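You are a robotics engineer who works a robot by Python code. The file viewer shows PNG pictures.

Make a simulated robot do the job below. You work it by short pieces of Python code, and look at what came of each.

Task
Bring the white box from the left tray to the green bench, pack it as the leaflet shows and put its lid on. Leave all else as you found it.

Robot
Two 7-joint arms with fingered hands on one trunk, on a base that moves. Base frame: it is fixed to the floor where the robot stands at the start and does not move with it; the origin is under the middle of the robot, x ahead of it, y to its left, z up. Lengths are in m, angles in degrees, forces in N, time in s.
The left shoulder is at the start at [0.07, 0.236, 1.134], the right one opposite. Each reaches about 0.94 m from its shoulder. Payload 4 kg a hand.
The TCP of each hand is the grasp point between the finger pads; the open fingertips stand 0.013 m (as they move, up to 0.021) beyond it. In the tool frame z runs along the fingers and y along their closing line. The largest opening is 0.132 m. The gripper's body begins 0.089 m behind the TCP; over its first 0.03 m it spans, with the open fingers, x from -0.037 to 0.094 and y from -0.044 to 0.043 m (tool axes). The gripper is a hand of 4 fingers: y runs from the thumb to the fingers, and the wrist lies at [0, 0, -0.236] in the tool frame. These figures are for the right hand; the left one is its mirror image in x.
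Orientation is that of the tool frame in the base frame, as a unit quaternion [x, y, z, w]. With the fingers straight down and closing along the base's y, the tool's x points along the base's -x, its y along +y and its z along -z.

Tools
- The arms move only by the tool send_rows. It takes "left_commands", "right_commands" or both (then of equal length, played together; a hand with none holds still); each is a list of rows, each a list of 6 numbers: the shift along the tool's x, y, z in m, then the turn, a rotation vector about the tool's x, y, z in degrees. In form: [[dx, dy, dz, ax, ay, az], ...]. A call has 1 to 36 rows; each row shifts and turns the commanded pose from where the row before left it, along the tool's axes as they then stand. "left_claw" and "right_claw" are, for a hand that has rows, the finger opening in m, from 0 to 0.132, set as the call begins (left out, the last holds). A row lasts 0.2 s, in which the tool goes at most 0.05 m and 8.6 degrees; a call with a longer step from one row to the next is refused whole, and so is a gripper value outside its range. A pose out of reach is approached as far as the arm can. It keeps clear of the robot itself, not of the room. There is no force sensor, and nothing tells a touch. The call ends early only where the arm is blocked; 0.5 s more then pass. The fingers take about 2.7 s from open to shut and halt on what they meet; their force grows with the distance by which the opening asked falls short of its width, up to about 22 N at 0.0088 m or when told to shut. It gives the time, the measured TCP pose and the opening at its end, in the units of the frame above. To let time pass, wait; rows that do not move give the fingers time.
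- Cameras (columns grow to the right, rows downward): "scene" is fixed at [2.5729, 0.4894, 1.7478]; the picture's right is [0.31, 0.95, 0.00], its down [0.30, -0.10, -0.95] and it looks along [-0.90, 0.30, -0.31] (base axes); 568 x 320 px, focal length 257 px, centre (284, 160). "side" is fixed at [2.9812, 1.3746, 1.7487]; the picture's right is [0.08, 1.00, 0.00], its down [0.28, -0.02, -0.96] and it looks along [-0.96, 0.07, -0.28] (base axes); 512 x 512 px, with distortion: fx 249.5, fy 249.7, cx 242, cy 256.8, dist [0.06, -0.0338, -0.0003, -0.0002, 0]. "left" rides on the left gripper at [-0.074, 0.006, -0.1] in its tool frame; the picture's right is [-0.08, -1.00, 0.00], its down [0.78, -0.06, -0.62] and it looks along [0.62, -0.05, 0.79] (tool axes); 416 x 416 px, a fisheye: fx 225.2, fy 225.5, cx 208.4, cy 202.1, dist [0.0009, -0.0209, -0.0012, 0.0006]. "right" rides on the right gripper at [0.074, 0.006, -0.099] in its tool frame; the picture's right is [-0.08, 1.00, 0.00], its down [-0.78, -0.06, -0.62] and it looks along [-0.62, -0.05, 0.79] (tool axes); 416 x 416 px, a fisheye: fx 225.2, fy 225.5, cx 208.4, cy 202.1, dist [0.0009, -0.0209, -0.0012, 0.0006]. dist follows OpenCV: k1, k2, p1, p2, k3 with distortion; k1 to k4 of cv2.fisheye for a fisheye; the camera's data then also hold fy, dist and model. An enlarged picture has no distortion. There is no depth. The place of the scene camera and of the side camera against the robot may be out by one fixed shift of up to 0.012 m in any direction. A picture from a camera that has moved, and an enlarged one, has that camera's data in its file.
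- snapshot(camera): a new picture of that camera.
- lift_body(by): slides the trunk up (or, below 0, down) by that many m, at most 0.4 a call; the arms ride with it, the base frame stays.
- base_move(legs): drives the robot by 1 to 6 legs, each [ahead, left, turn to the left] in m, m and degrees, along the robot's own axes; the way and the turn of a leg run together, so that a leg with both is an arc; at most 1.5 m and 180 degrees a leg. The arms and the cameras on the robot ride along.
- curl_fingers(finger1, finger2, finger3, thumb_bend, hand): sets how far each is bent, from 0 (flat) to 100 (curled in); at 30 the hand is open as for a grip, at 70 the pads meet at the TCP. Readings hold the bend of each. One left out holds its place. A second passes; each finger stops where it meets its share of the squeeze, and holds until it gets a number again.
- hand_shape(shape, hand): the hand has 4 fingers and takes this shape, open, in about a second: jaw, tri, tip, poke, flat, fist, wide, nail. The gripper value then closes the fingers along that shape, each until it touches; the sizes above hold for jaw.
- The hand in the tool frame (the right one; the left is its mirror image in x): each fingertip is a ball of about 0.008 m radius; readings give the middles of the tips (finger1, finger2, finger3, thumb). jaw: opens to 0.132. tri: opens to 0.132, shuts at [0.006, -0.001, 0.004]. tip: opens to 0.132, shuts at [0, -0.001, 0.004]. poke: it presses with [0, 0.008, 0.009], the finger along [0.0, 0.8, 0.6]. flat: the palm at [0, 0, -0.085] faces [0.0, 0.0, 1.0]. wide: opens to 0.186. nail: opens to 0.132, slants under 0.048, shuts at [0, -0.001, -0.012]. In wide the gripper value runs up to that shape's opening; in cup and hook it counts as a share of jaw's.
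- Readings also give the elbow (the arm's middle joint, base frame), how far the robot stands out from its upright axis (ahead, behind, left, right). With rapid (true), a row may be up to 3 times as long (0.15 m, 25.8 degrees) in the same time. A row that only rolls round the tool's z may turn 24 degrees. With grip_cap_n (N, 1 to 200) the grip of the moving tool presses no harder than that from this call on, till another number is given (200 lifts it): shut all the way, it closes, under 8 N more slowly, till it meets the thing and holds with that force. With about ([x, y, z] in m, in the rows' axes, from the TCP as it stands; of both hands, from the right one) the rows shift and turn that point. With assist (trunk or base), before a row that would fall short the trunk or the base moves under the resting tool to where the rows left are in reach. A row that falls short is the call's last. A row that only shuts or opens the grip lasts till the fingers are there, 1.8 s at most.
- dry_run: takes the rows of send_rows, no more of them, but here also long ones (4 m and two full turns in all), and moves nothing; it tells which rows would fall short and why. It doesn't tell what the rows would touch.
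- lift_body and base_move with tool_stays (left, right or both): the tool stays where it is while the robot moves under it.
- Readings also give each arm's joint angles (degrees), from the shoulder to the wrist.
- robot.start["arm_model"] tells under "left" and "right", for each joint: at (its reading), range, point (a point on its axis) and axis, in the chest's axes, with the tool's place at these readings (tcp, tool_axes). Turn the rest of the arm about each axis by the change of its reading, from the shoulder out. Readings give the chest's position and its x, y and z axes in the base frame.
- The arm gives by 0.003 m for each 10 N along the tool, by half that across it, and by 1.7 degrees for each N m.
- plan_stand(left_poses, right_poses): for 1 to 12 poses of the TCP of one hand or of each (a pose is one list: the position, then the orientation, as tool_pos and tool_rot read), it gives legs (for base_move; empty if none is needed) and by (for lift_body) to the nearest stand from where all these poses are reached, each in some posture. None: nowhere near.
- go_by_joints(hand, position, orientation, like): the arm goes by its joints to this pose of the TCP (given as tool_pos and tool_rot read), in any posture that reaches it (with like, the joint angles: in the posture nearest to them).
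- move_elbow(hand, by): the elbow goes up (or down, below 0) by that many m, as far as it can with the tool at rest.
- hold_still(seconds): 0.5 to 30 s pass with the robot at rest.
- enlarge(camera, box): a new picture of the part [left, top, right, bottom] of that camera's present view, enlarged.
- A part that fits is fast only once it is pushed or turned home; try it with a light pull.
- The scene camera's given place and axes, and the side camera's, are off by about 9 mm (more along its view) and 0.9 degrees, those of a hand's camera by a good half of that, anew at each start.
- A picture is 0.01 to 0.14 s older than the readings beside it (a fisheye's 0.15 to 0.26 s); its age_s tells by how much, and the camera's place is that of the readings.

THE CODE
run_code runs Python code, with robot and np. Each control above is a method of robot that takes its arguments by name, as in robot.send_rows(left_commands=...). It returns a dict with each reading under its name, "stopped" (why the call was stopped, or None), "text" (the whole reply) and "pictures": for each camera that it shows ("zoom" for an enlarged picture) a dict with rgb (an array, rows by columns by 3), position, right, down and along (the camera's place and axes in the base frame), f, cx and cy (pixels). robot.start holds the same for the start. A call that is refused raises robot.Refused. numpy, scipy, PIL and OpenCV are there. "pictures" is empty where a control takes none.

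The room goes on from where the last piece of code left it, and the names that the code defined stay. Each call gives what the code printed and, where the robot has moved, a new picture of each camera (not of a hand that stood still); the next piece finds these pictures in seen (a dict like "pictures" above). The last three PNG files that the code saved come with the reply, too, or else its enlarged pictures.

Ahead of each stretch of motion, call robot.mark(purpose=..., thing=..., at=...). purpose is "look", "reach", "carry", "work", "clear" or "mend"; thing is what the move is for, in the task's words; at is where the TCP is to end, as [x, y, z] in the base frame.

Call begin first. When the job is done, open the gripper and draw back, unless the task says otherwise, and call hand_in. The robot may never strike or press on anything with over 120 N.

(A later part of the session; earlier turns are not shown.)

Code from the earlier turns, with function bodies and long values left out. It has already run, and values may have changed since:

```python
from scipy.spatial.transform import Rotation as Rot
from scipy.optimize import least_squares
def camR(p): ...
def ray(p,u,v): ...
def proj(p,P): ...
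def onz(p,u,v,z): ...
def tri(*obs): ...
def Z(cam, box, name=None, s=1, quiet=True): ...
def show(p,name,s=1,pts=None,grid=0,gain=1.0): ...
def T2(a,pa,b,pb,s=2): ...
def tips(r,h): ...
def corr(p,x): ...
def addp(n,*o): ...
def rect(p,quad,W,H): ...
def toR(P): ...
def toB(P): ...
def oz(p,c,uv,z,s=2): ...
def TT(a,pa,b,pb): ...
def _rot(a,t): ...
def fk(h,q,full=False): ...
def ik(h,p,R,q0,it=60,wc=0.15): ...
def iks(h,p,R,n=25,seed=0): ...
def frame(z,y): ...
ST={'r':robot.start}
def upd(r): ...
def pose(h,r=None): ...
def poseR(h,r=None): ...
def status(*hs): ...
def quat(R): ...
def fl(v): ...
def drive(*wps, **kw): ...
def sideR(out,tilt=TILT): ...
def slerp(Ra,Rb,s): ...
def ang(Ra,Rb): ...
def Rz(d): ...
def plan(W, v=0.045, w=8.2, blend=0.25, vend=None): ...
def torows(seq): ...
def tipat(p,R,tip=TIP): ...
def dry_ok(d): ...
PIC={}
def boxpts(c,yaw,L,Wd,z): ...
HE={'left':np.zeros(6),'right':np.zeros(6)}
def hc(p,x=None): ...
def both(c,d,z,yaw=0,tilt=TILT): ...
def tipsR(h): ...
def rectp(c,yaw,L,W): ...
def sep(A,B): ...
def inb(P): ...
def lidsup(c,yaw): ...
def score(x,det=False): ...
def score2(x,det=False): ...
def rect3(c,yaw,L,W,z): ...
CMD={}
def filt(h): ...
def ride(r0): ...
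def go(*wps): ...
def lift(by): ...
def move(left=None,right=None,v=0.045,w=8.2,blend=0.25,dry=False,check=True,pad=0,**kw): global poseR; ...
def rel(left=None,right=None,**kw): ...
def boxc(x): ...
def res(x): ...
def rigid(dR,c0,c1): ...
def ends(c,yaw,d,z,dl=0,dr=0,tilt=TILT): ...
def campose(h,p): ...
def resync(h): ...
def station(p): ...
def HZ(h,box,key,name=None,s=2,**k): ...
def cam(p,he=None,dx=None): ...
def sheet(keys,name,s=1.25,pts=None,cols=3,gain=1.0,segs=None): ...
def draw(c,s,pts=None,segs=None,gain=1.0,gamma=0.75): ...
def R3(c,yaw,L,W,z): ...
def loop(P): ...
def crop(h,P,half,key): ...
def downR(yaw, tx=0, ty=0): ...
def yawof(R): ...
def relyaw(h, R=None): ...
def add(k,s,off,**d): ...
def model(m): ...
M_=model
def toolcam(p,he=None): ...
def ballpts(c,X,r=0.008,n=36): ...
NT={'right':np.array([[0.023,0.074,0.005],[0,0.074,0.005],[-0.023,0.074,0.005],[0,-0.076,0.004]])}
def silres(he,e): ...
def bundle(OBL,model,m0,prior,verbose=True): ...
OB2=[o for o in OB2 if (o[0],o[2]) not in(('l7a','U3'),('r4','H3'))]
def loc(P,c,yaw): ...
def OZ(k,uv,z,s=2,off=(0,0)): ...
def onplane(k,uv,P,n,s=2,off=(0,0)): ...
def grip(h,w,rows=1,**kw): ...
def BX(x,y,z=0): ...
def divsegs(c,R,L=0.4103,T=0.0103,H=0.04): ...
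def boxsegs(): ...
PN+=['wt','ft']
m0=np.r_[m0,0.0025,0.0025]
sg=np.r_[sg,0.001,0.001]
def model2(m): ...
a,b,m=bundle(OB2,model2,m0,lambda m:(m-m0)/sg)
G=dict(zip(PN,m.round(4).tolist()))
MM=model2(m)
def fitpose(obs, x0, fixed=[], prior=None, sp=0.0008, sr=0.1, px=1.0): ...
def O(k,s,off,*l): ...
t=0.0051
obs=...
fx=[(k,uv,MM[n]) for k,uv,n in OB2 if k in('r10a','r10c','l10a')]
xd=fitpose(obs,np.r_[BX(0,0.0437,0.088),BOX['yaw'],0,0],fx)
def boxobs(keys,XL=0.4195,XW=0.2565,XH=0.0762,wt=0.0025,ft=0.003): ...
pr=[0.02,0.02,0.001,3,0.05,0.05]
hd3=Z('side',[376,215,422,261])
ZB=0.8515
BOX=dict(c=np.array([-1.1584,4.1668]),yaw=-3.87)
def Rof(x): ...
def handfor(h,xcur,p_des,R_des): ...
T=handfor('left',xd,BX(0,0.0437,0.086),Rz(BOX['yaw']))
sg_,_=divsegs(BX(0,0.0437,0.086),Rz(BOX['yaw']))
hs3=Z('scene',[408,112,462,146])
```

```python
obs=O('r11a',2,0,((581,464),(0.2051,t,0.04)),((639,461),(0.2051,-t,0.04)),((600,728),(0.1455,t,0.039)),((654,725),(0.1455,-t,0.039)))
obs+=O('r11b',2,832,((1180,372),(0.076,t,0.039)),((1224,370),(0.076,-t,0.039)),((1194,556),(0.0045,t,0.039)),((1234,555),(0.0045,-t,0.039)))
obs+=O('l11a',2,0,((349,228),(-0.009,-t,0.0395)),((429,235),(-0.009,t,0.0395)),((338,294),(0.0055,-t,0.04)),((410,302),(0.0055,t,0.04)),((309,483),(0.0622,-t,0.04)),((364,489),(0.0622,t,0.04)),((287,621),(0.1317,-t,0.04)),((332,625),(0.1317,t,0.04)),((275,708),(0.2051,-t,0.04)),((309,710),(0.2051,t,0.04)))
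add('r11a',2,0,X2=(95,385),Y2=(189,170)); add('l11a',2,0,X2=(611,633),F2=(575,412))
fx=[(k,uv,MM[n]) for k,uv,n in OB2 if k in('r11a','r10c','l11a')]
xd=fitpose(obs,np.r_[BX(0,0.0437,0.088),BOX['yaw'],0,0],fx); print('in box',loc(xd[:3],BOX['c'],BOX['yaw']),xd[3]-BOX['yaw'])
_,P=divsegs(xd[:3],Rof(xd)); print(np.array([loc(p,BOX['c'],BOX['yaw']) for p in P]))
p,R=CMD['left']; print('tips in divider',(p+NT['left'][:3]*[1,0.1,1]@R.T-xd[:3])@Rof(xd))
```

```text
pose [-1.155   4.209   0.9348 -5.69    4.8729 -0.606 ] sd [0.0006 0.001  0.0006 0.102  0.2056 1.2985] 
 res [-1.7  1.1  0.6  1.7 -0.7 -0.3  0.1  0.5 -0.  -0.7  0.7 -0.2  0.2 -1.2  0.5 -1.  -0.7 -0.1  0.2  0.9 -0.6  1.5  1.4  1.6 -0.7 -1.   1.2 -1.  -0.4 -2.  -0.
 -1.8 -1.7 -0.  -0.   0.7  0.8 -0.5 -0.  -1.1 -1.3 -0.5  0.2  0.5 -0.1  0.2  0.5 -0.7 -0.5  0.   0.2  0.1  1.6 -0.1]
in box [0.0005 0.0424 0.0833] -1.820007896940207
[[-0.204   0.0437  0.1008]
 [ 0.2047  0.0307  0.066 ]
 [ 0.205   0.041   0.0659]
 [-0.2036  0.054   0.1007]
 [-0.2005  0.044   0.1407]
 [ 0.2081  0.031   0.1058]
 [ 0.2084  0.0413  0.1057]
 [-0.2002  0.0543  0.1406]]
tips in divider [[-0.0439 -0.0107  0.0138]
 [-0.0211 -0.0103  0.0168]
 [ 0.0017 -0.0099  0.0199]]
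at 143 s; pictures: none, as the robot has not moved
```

```python
T1=handfor('left',xd,BX(0.0008,0.0437,0.064),Rz(BOX['yaw'])); T2=handfor('left',xd,BX(0.0005,0.0437,0.02),Rz(BOX['yaw']))
move(left=[T1,T2],v=[0.008,0.015],w=2); print(ST['r']['left_fingertips'])
HZ('left',[150,180,290,335],'l12a'); HZ('right',[150,180,280,320],'r12a')
sg_,_=divsegs(BX(0.0005,0.0437,0.02),Rz(BOX['yaw']))
sheet(['l12a','r12a'],'a.png',2,cols=2,segs=sg_+boxsegs(),gain=1.2)
```

```text
left 7 rows, off [-1.4 -0.4  0.3] mm 0.16 deg w 0.0082
[[-0.0236, 0.0073, 0.0047], [-0.0005, 0.0076, 0.0041], [0.0238, 0.0085, 0.0056], [-0.0003, -0.0141, 0.0027]]
at 145 s; pictures: scene, left, side, a.png
```

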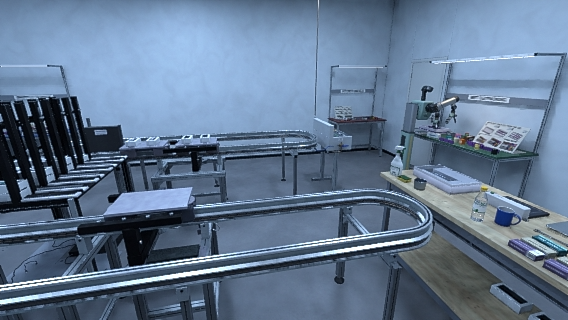

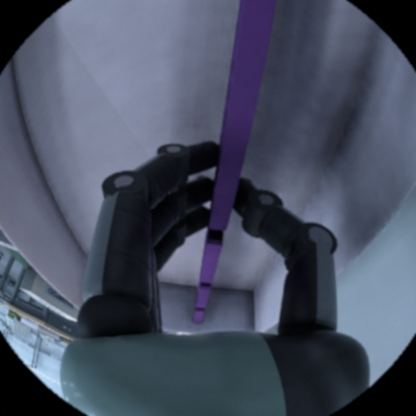

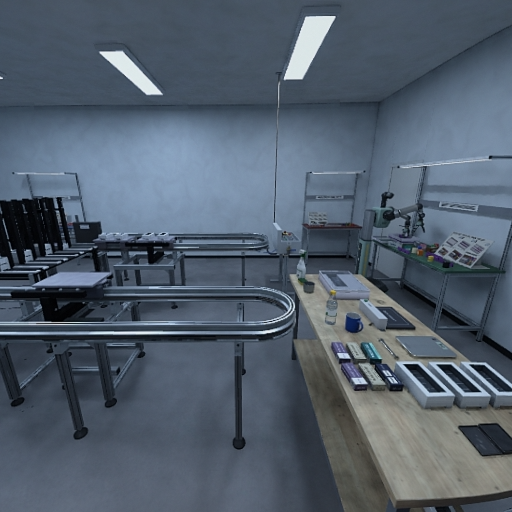

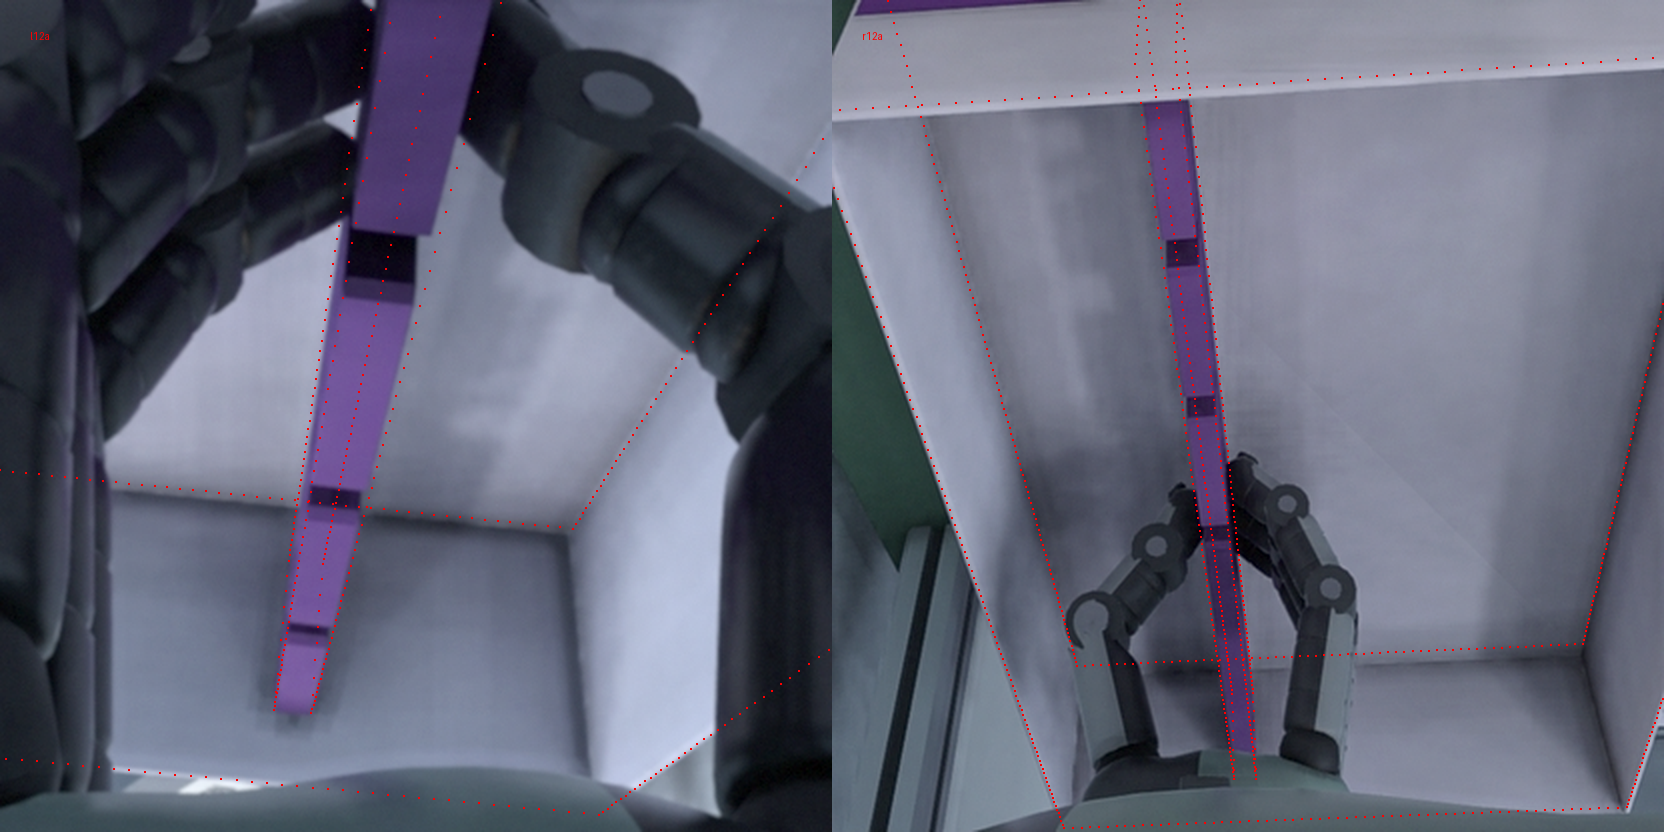

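```python
rel(left=[0,0,-0.0178],v=0.006)
robot.mark(purpose='clear',thing='long divider',at=fl(toB(CMD['left'][0]+[0,0,0.12])))
grip('left',0.036)
HZ('left',[150,180,290,335],'l13z')
rel(left=[0,0,0.10],v=0.035)
HZ('left',[130,120,300,330],'l13a'); HZ('left',[150,0,330,180],'l13b'); HZ('right',[150,180,280,320],'r13a')
sg_,_=divsegs(BX(0.0,0.0437,0.003),Rz(BOX['yaw']))
sheet(['l13a','r13a'],'a.png',2,cols=2,segs=sg_[4:8]+boxsegs(),gain=1.2); sheet(['l13b'],'b.png',2,cols=2,segs=sg_[4:8]+boxsegs(),gain=1.2)
```

```text
left 4 rows, off [1.1 1.1 2.3] mm 0.05 deg w 0.0084
left w 0.0382 [59.0, 59.0, 59.0, 58.0] [[-0.0226, 0.0259, 0.0043], [-0.0005, 0.0262, 0.0052], [0.0235, 0.0262, 0.0055], [0.0002, -0.0296, 0.0027]]
left 4 rows, off [-0.4 -1.1 -0.7] mm 0.15 deg w 0.0374
at 149 s; pictures: scene, left, side, a.png, b.png
```

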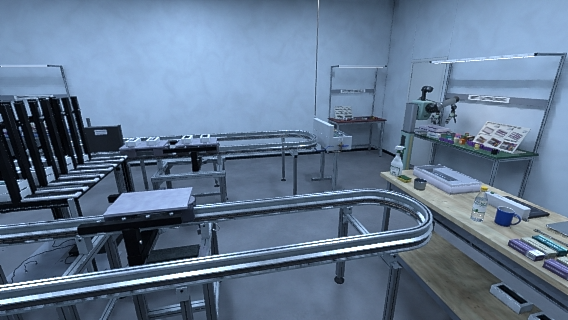

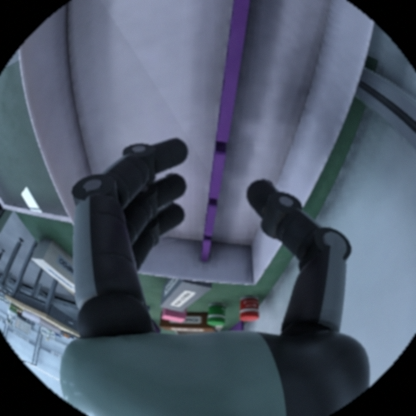

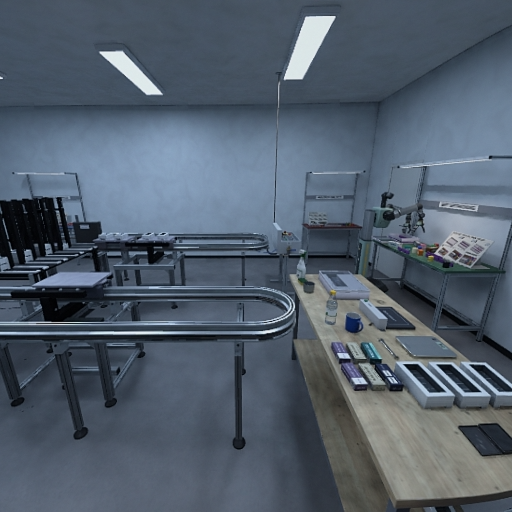

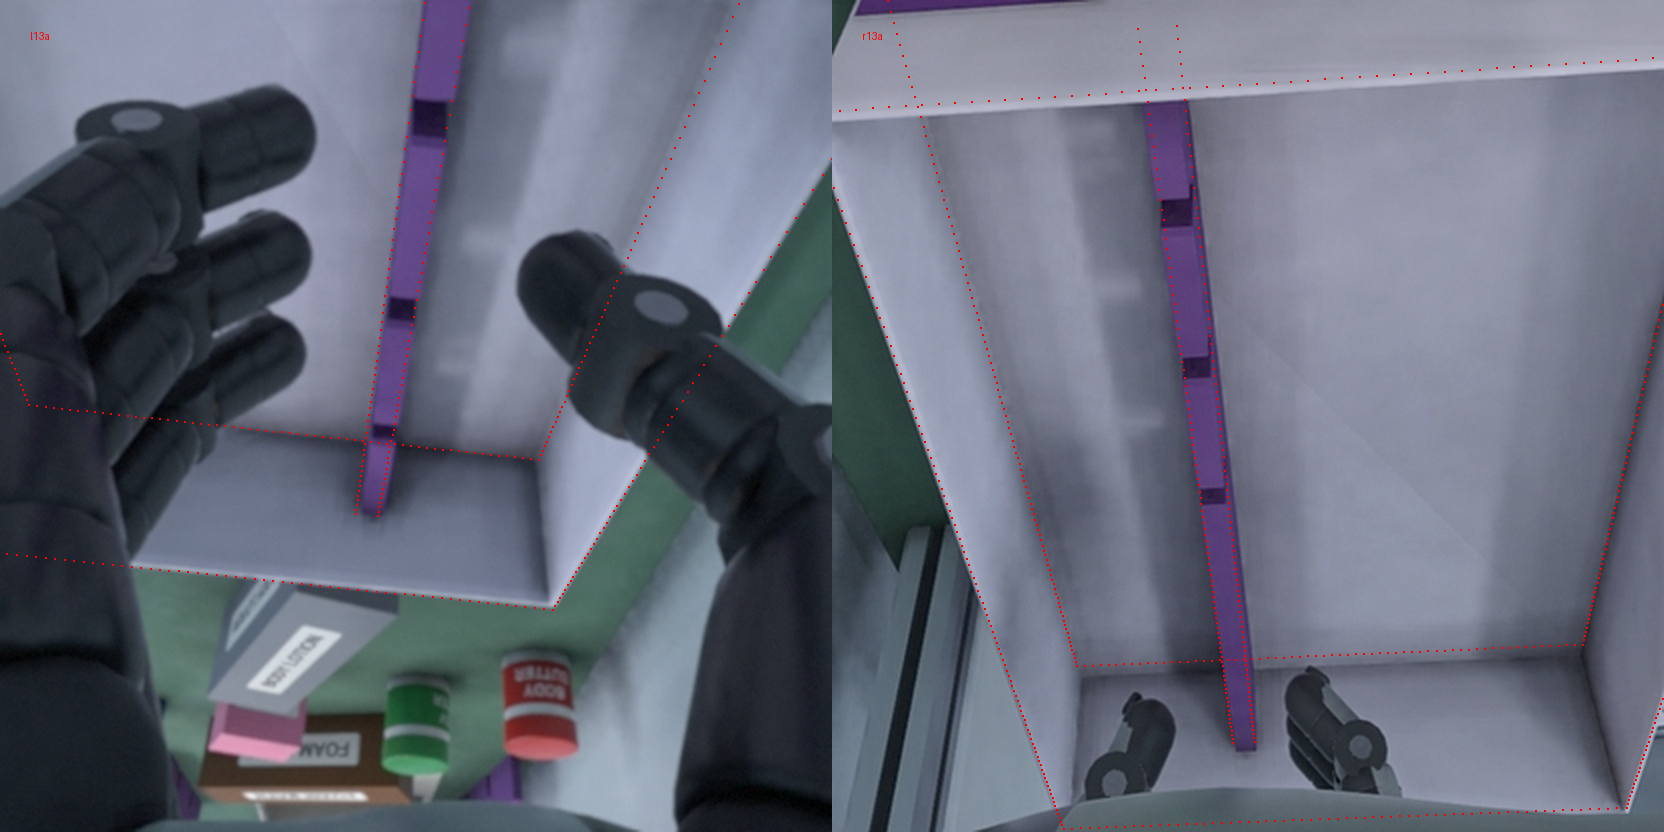

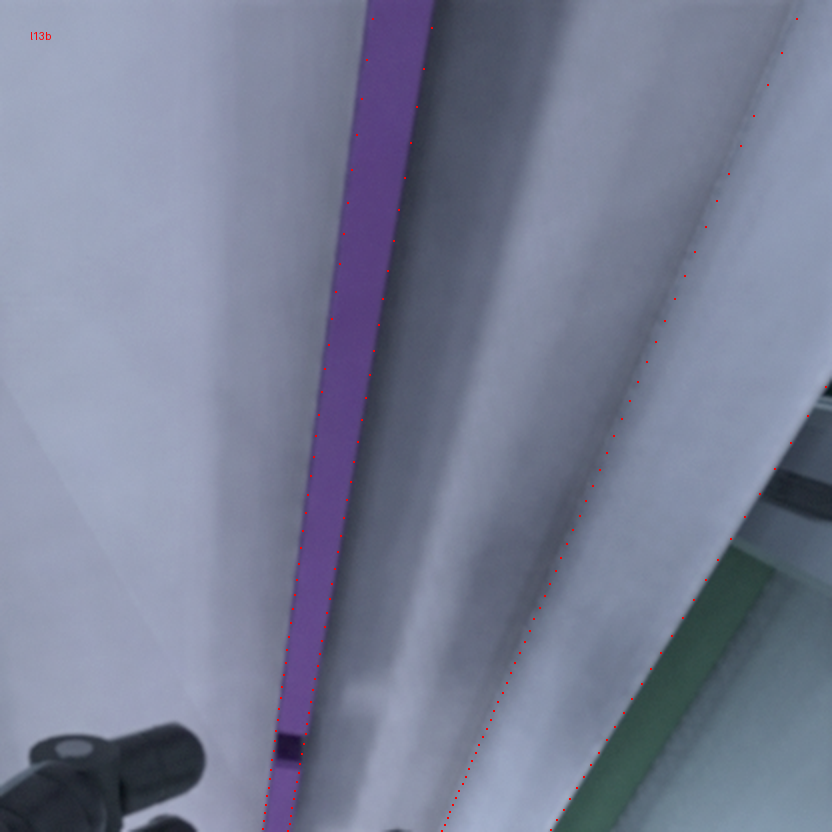

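```python
def basepose():
    b=ST['r']['robot x, y, heading']; return np.r_[toR([b[0],b[1],0])[:2],b[2]+6.15]
def asif(stand,p,R):
    # the pose now that becomes (p,R) once the base is at stand
    b=basepose(); D=Rz(b[2]-stand[2]); return (np.r_[b[:2],0]+D@(np.array(p,float)-np.r_[stand[0],stand[1],0]),D@R)
def turnpath(h,T,total,n=None,arc=0.0):
    # way from the present pose to T with the yaw changing by about total degrees
    p0,R0=CMD[h]; n=n or max(int(np.ceil(abs(total)/80)),1); out=[]
    for i in range(1,n+1):
        s=i/n; out.append((p0*(1-s)+T[0]*s+[0,0,arc*np.sin(np.pi*s)],slerp(Rz(total*s)@R0,Rz(-total*(1-s))@T[1],s)))
    return out
SB=(-0.30,3.42,90)
TR=asif(SB,[-0.095,3.915,1.01],downR(92)); TL=asif(SB,[-0.482,3.775,1.01],downR(-90))
print(TR[0],yawof(TR[1]),TL[0],yawof(TL[1]))
robot.mark(purpose='reach',thing='long divider',at=fl(toB([-0.095,3.915,1.01])))
move(left=turnpath('left',TL,0,3),right=turnpath('right',TR,-181,3),right_claw=0.036,left_claw=0.03); status()
go(SB); status()
```

```text
[-0.6481  4.0565  1.01  ] 85.35000000000001 [-1.0487  3.9622  1.01  ] -96.64999999999999
left 24 rows, off [-2.2  0.2 -1.1] mm 0.13 deg w 0.0287
right 24 rows, off [ 1.1 -0.4  1.6] mm 0.17 deg w 0.0354
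t 154.9 base(room) [-0.909   3.5886] 83.35 chest z 1.3017
left [-1.0509  3.9624  1.0089] y [-0.1168 -0.9932 -0.0002] z [ 0.002 -0.    -1.   ] w 0.0287 bend [61.0, 61.0, 61.0, 61.0] 
    q [114.5, 42.7, -113.3, 140.7, -72.4, 6.4, 5.0] elb [-1.3225  3.9635  1.4064]
right [-0.6471  4.0561  1.0116] y [ 0.0788  0.9969 -0.002 ] z [ 0.    -0.002 -1.   ] w 0.0354 bend [59.0, 59.0, 59.0, 59.0] 
    q [111.3, 41.2, -114.3, 112.4, -74.7, 10.9, 157.4] elb [-0.4366  3.8746  1.3931]
legs [[-0.13304, -0.61808, 6.65]]
t 158.9 base(room) [-0.3031  3.4266] 89.85 chest z 1.3031
left [-0.4831  3.7798  1.0093] y [-0.0048 -1.      0.    ] z [ 0.  0. -1.] w 0.0287 bend [61.0, 61.0, 61.0, 61.0] 
    q [114.5, 42.6, -113.2, 140.8, -72.4, 6.5, 5.2] elb [-0.7519  3.752   1.4061]
right [-0.0932  3.9172  1.0105] y [-0.0333  0.9994 -0.0021] z [-0.0019 -0.0021 -1.    ] w 0.0354 bend [59.0, 59.0, 59.0, 59.0] 
    q [111.3, 41.2, -114.4, 112.4, -74.7, 10.8, 157.3] elb [0.1393 3.7581 1.3914]
at 159 s; pictures: scene, right, left, side
```

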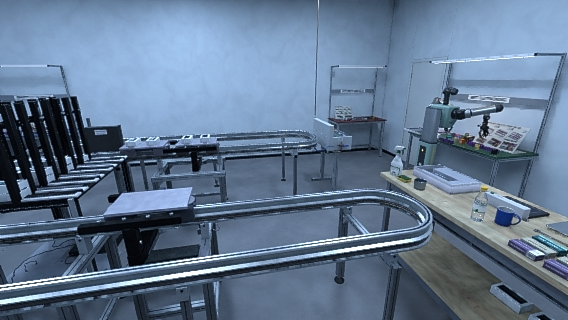

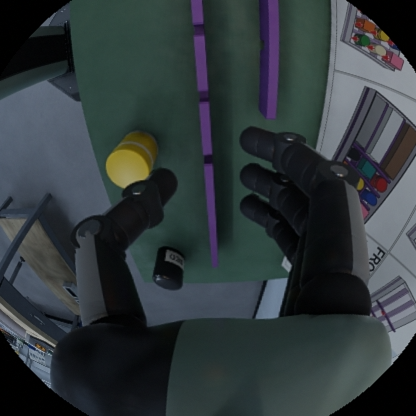

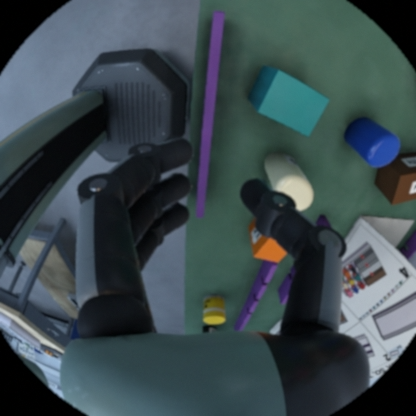

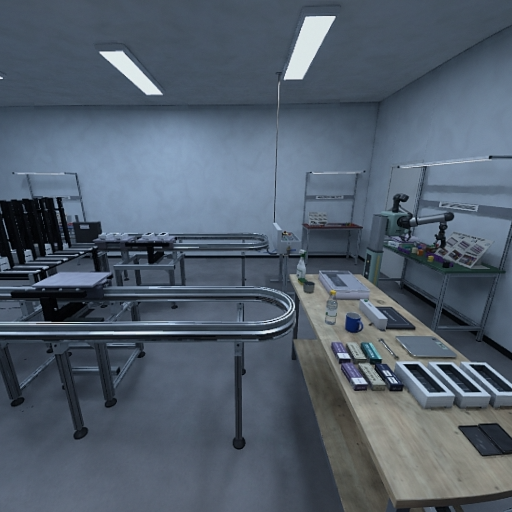

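```python
HZ('right',[150,0,310,160],'r14a'); HZ('right',[140,140,290,295],'r14b'); HZ('right',[95,110,185,200],'r14y'); HZ('right',[135,230,205,300],'r14k'); HZ('right',[300,60,416,260],'r14l')
HZ('left',[160,0,290,130],'l14a'); HZ('left',[150,120,300,270],'l14b'); HZ('left',[240,55,416,215],'l14c'); HZ('left',[190,210,330,345],'l14d')
sheet(['r14a','r14b'],'a.png',2,cols=2); sheet(['l14a','l14b'],'b.png',2,cols=2); sheet(['r14y','r14k','r14l','l14c','l14d'],'c.png',1.4,cols=3)
```

```text
at 159 s; pictures: a.png, b.png, c.png
```

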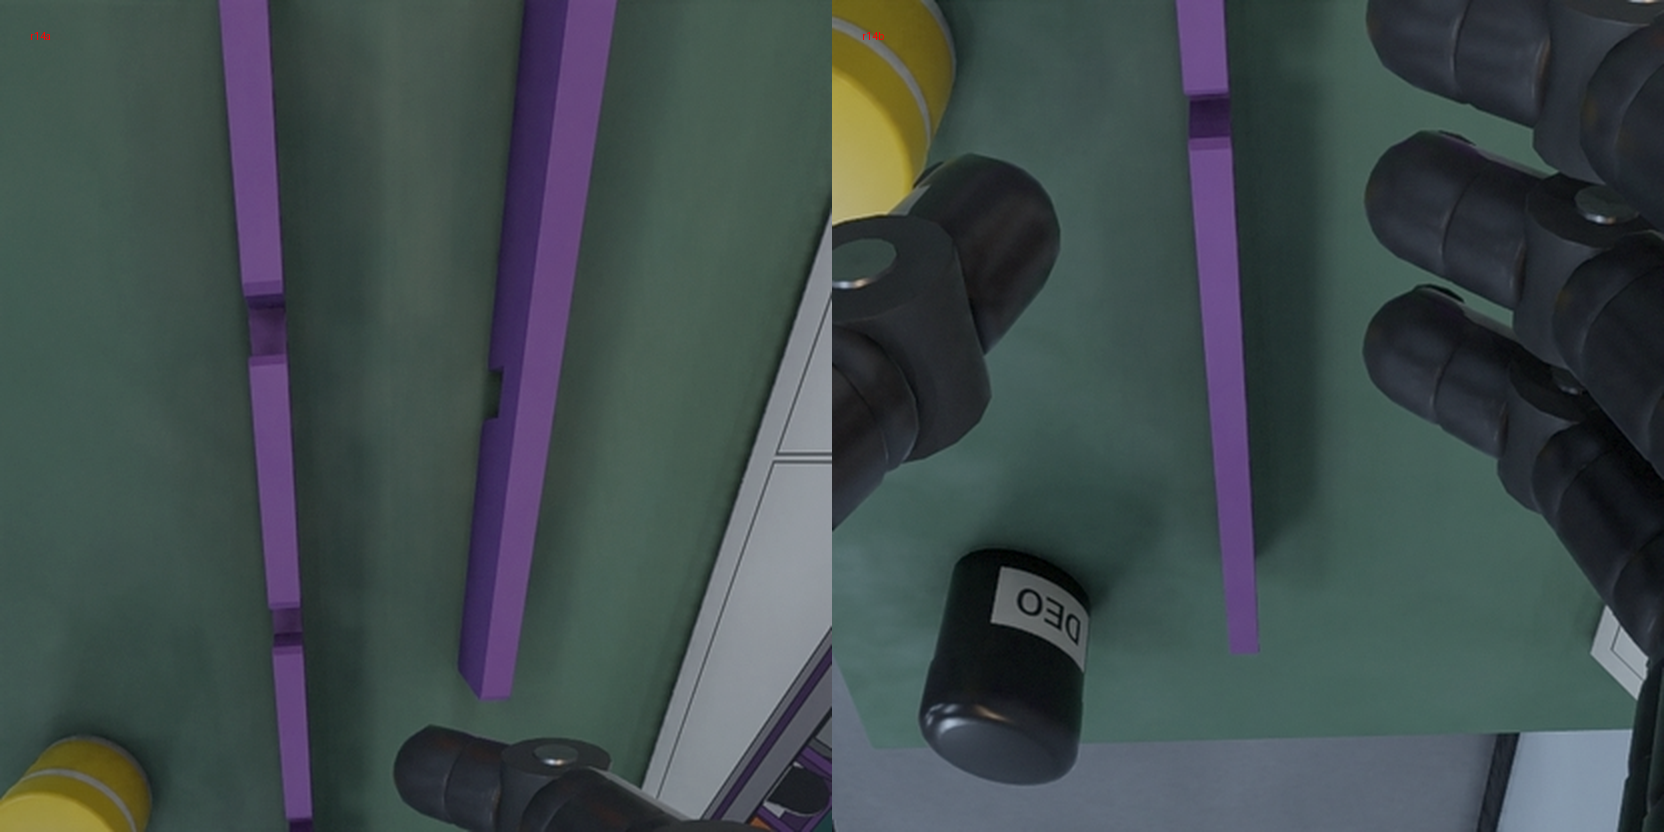

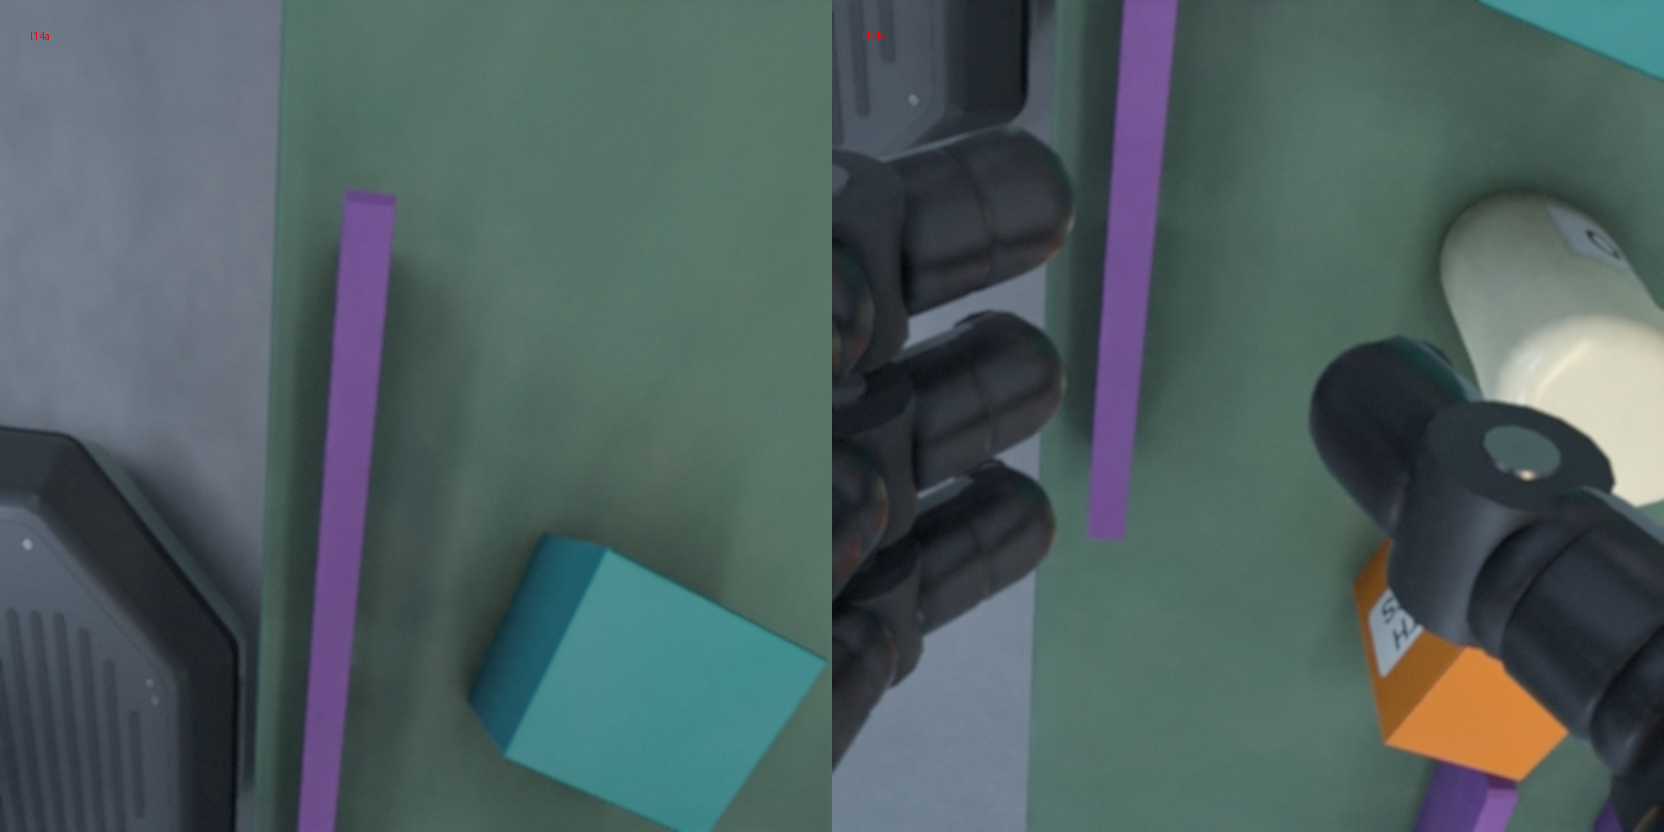

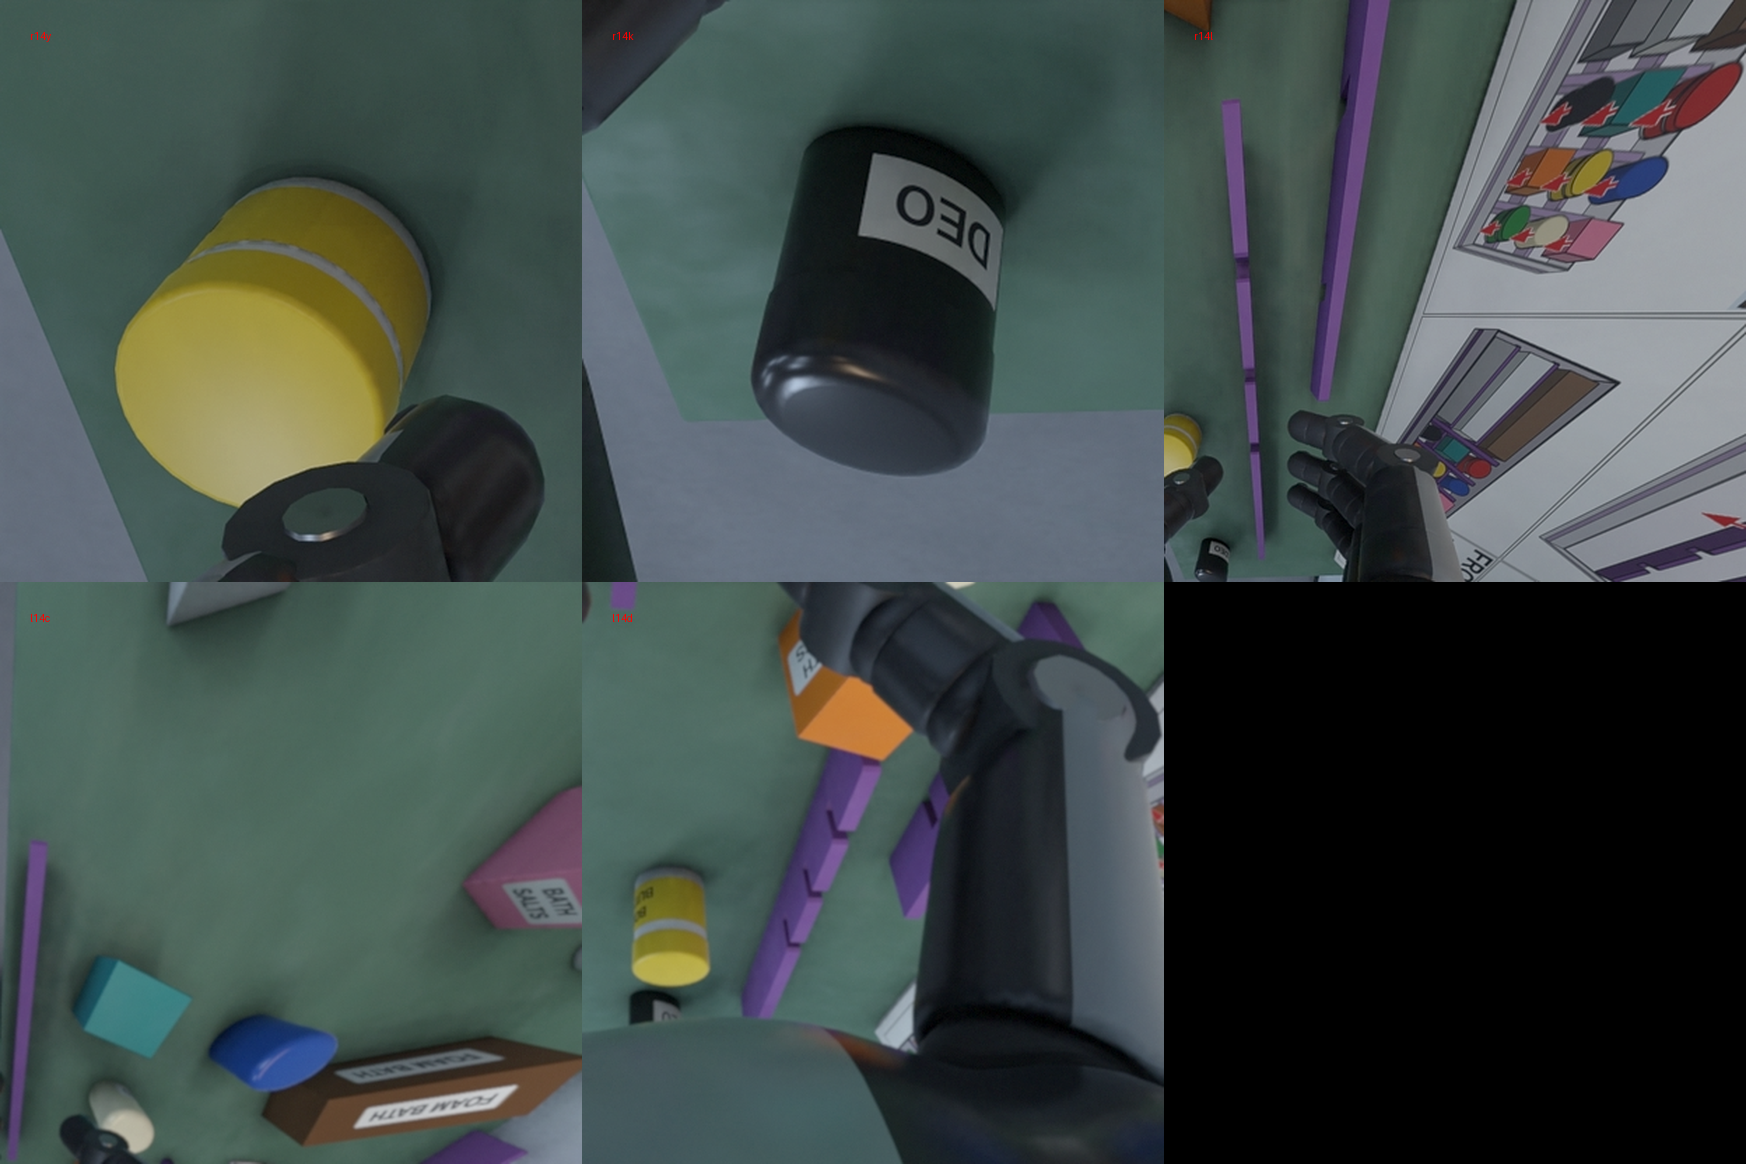

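```python
flat=[0.03,0.03,0.0007,10,0.05,0.05]
obs=O('r14a',2,0,((243,283),(0.1465,t,0.04)),((282,281),(0.1465,-t,0.04)),((249,366),(0.1315,t,0.04)),((287,363),(0.1315,-t,0.04)),((273,655),(0.062,t,0.04)),((303,654),(0.062,-t,0.04)))
obs+=O('r14b',2,832,((1183,90),(0.0055,t,0.04)),((1227,89),(0.0055,-t,0.04)),((1189,151),(-0.0095,t,0.04)),((1231,149),(-0.0095,-t,0.04)),((1230,654),(-0.2032,t,0.04)),((1259,652),(-0.2032,-t,0.04)))
xL2=fitpose(obs,np.r_[-0.06,3.92,ZB,182,0,0],[],flat)
A=[OZ('l14a',uv,ZB+0.04) for uv in((344,204),(395,209))]+[OZ('l14b',uv,ZB+0.04,2,(832,0)) for uv in((1087,537),(1124,540))]; A=np.array(A); print(A)
a0,a1=A[:2].mean(0),A[2:].mean(0); S1c=(a0+a1)/2; S1y=np.degrees(np.arctan2(*(a1-a0)[1::-1])); print(S1c,S1y,np.linalg.norm(a1-a0))
print('S2',[OZ('r14a',uv,ZB+0.04) for uv in((481,699),(511,698),(568,0),(616,0))],'slot',[OZ('r14a',uv,ZB) for uv in((488,368),(483,420),(458,667))])
print('teal',[OZ('l14a',uv,ZB+0.064) for uv in((608,548),(827,659),(504,755))],[OZ('l14a',uv,ZB) for uv in((545,533),(468,695))])
print('yellow',OZ('r14y',(258,400),ZB+0.064,1.4),OZ('r14y',(117,370),ZB+0.064,1.4),OZ('r14y',(400,415),ZB+0.064,1.4))
```

```text
pose [ -0.0496   3.9141   0.8523 181.007   -0.0053  -0.0001] sd [0.0008 0.0008 0.0007 0.1333 0.0488 0.05  ] 
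 res [-0.8  0.5  0.6 -0.3 -0.4  0.5  0.4  0.4 -0.5  0.5  0.2 -0.1 -0.1  0.1  0.8 -0.8 -0.7 -0.6  0.5 -0.8 -0.4  0.1  0.1  0.4]
[[-0.6013  3.769   0.8915]
 [-0.6014  3.7789  0.8915]
 [-0.3556  3.7684  0.8915]
 [-0.3554  3.7783  0.8915]]
[-0.4784  3.7737  0.8915] -0.13825322255341116 0.24581243181595205
S2 [array([-0.0943,  3.9778,  0.8915]), array([-0.0942,  3.9879,  0.8915]), array([-0.2342,  3.9776,  0.8915]), array([-0.2338,  3.9875,  0.8915])] slot [array([-0.1807,  3.9777,  0.8515]), array([-0.1684,  3.9777,  0.8515]), array([-0.0944,  3.9778,  0.8515])]
teal [array([-0.5529,  3.8296,  0.9155]), array([-0.5368,  3.8858,  0.9155]), array([-0.5101,  3.8173,  0.9155])] [array([-0.5527,  3.8308,  0.8515]), array([-0.5107,  3.8179,  0.8515])]
yellow [-0.0544  3.8287  0.9155] [-0.0619  3.804   0.9155] [-0.0499  3.8551  0.9155]
at 159 s; pictures: none, as the robot has not moved
```

```python
gR=(np.r_[xL2[:2],ZB+0.033]+Rz(xL2[3])@[0.0338,0,0]+[0,0.001,0],downR(xL2[3]-90)); gL=(np.r_[S1c[:2],ZB+0.032]+[0,-0.001,0],downR(S1y-90))
robot.mark(purpose='reach',thing='long divider and cross divider',at=fl(toB(gR[0])))
move(left=[(gL[0]+[0,0,0.045],gL[1]),gL],right=[(gR[0]+[0,0,0.045],gR[1]),gR],v=[0.04,0.02],right_claw=0.03)
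r=upd(robot.send_rows(left_commands=[[0.]*6],right_commands=[[0.]*6],left_claw=0.0,right_claw=0.0)); filt('left'); filt('right')
print(r['left_grip_width'],r['right_grip_width'],r['left_fingertips'],r['right_fingertips'])
robot.mark(purpose='carry',thing='long divider and cross divider',at=fl(toB(BX(0.034,-0.044,0.035))))
rel(left=[0,0,0.10],right=[0,0,0.11],v=0.03); status(); print(ST['r']['left_fingertips'],ST['r']['right_fingertips'])
```

```text
left 6 rows, off [-1.5 -1.6  0.6] mm 0.21 deg w 0.0287
right 6 rows, off [-2.9  1.8  1.8] mm 0.27 deg w 0.0303
0.005 0.0059 [[-0.0234, 0.0099, 0.005], [0.0005, 0.0085, 0.0062], [0.0229, 0.0088, 0.0051], [-0.0001, -0.0136, 0.0038]] [[0.0226, 0.0108, 0.0051], [0.0, 0.0114, 0.0045], [-0.0227, 0.0109, 0.0043], [-0.0004, -0.0123, 0.0035]]
left 5 rows, off [-1.  -0.2  0. ] mm 0.11 deg w 0.005
right 5 rows, off [ 0.5 -0.2  0.7] mm 0.16 deg w 0.0007
t 164.2 base(room) [-0.303   3.4267] 89.85 chest z 1.3047
left [-0.4804  3.7715  0.9839] y [-0.0028 -1.     -0.0001] z [ 0.002   0.0001 -1.    ] w 0.005 bend [69.0, 69.0, 69.0, 68.0] 
    q [110.7, 41.2, -115.4, 140.7, -70.9, 1.1, 6.0] elb [-0.7485  3.761   1.3881]
right [-0.0846  3.9155  0.9963] y [-0.0173  0.9998  0.0022] z [ 0.0039  0.0022 -1.    ] w 0.0007 bend [75.0, 69.0, 74.0, 75.0] 
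    q [109.7, 42.3, -115.2, 112.5, -73.8, 8.6, 157.3] elb [0.1425 3.7626 1.3849]
[[-0.0225, 0.0089, 0.0053], [0.0005, 0.0085, 0.0062], [0.0229, 0.0088, 0.0051], [-0.0007, -0.0132, 0.003]] [[0.0232, -0.0022, 0.0003], [0.0002, 0.0103, 0.0048], [-0.0241, 0.0011, 0.0019], [0.0, -0.001, -0.0002]]
at 164 s; pictures: scene, right, left, side
```

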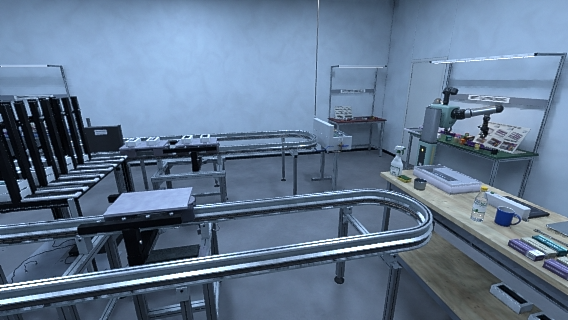

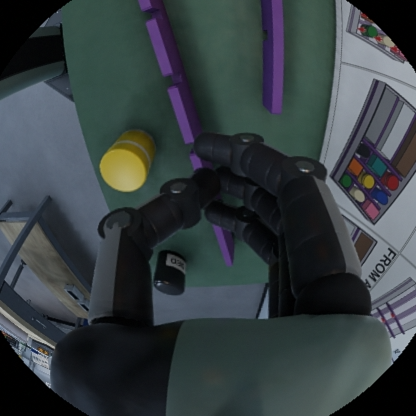

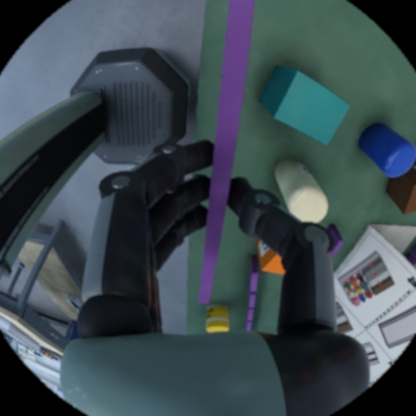

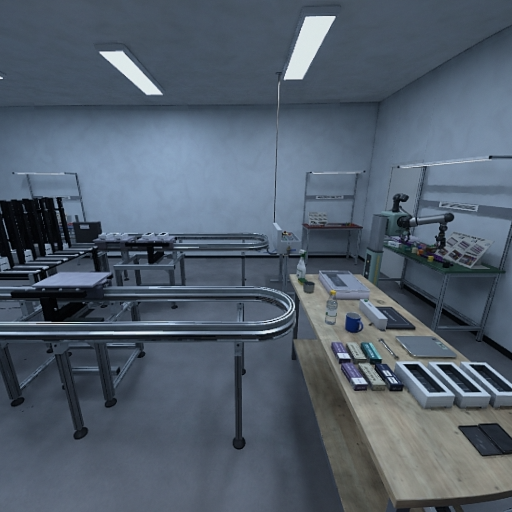

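```python
HZ('right',[110,0,290,180],'r15a'); HZ('right',[150,150,290,295],'r15b'); HZ('left',[190,225,310,340],'l15d')
sheet(['r15a','r15b'],'a.png',2,cols=2); sheet(['l15d'],'b.png',2)
gz=Z('side',[415,238,465,278]); draw(cam(gz),2).save('c.png')
```

```text
at 164 s; pictures: a.png, b.png, c.png
```

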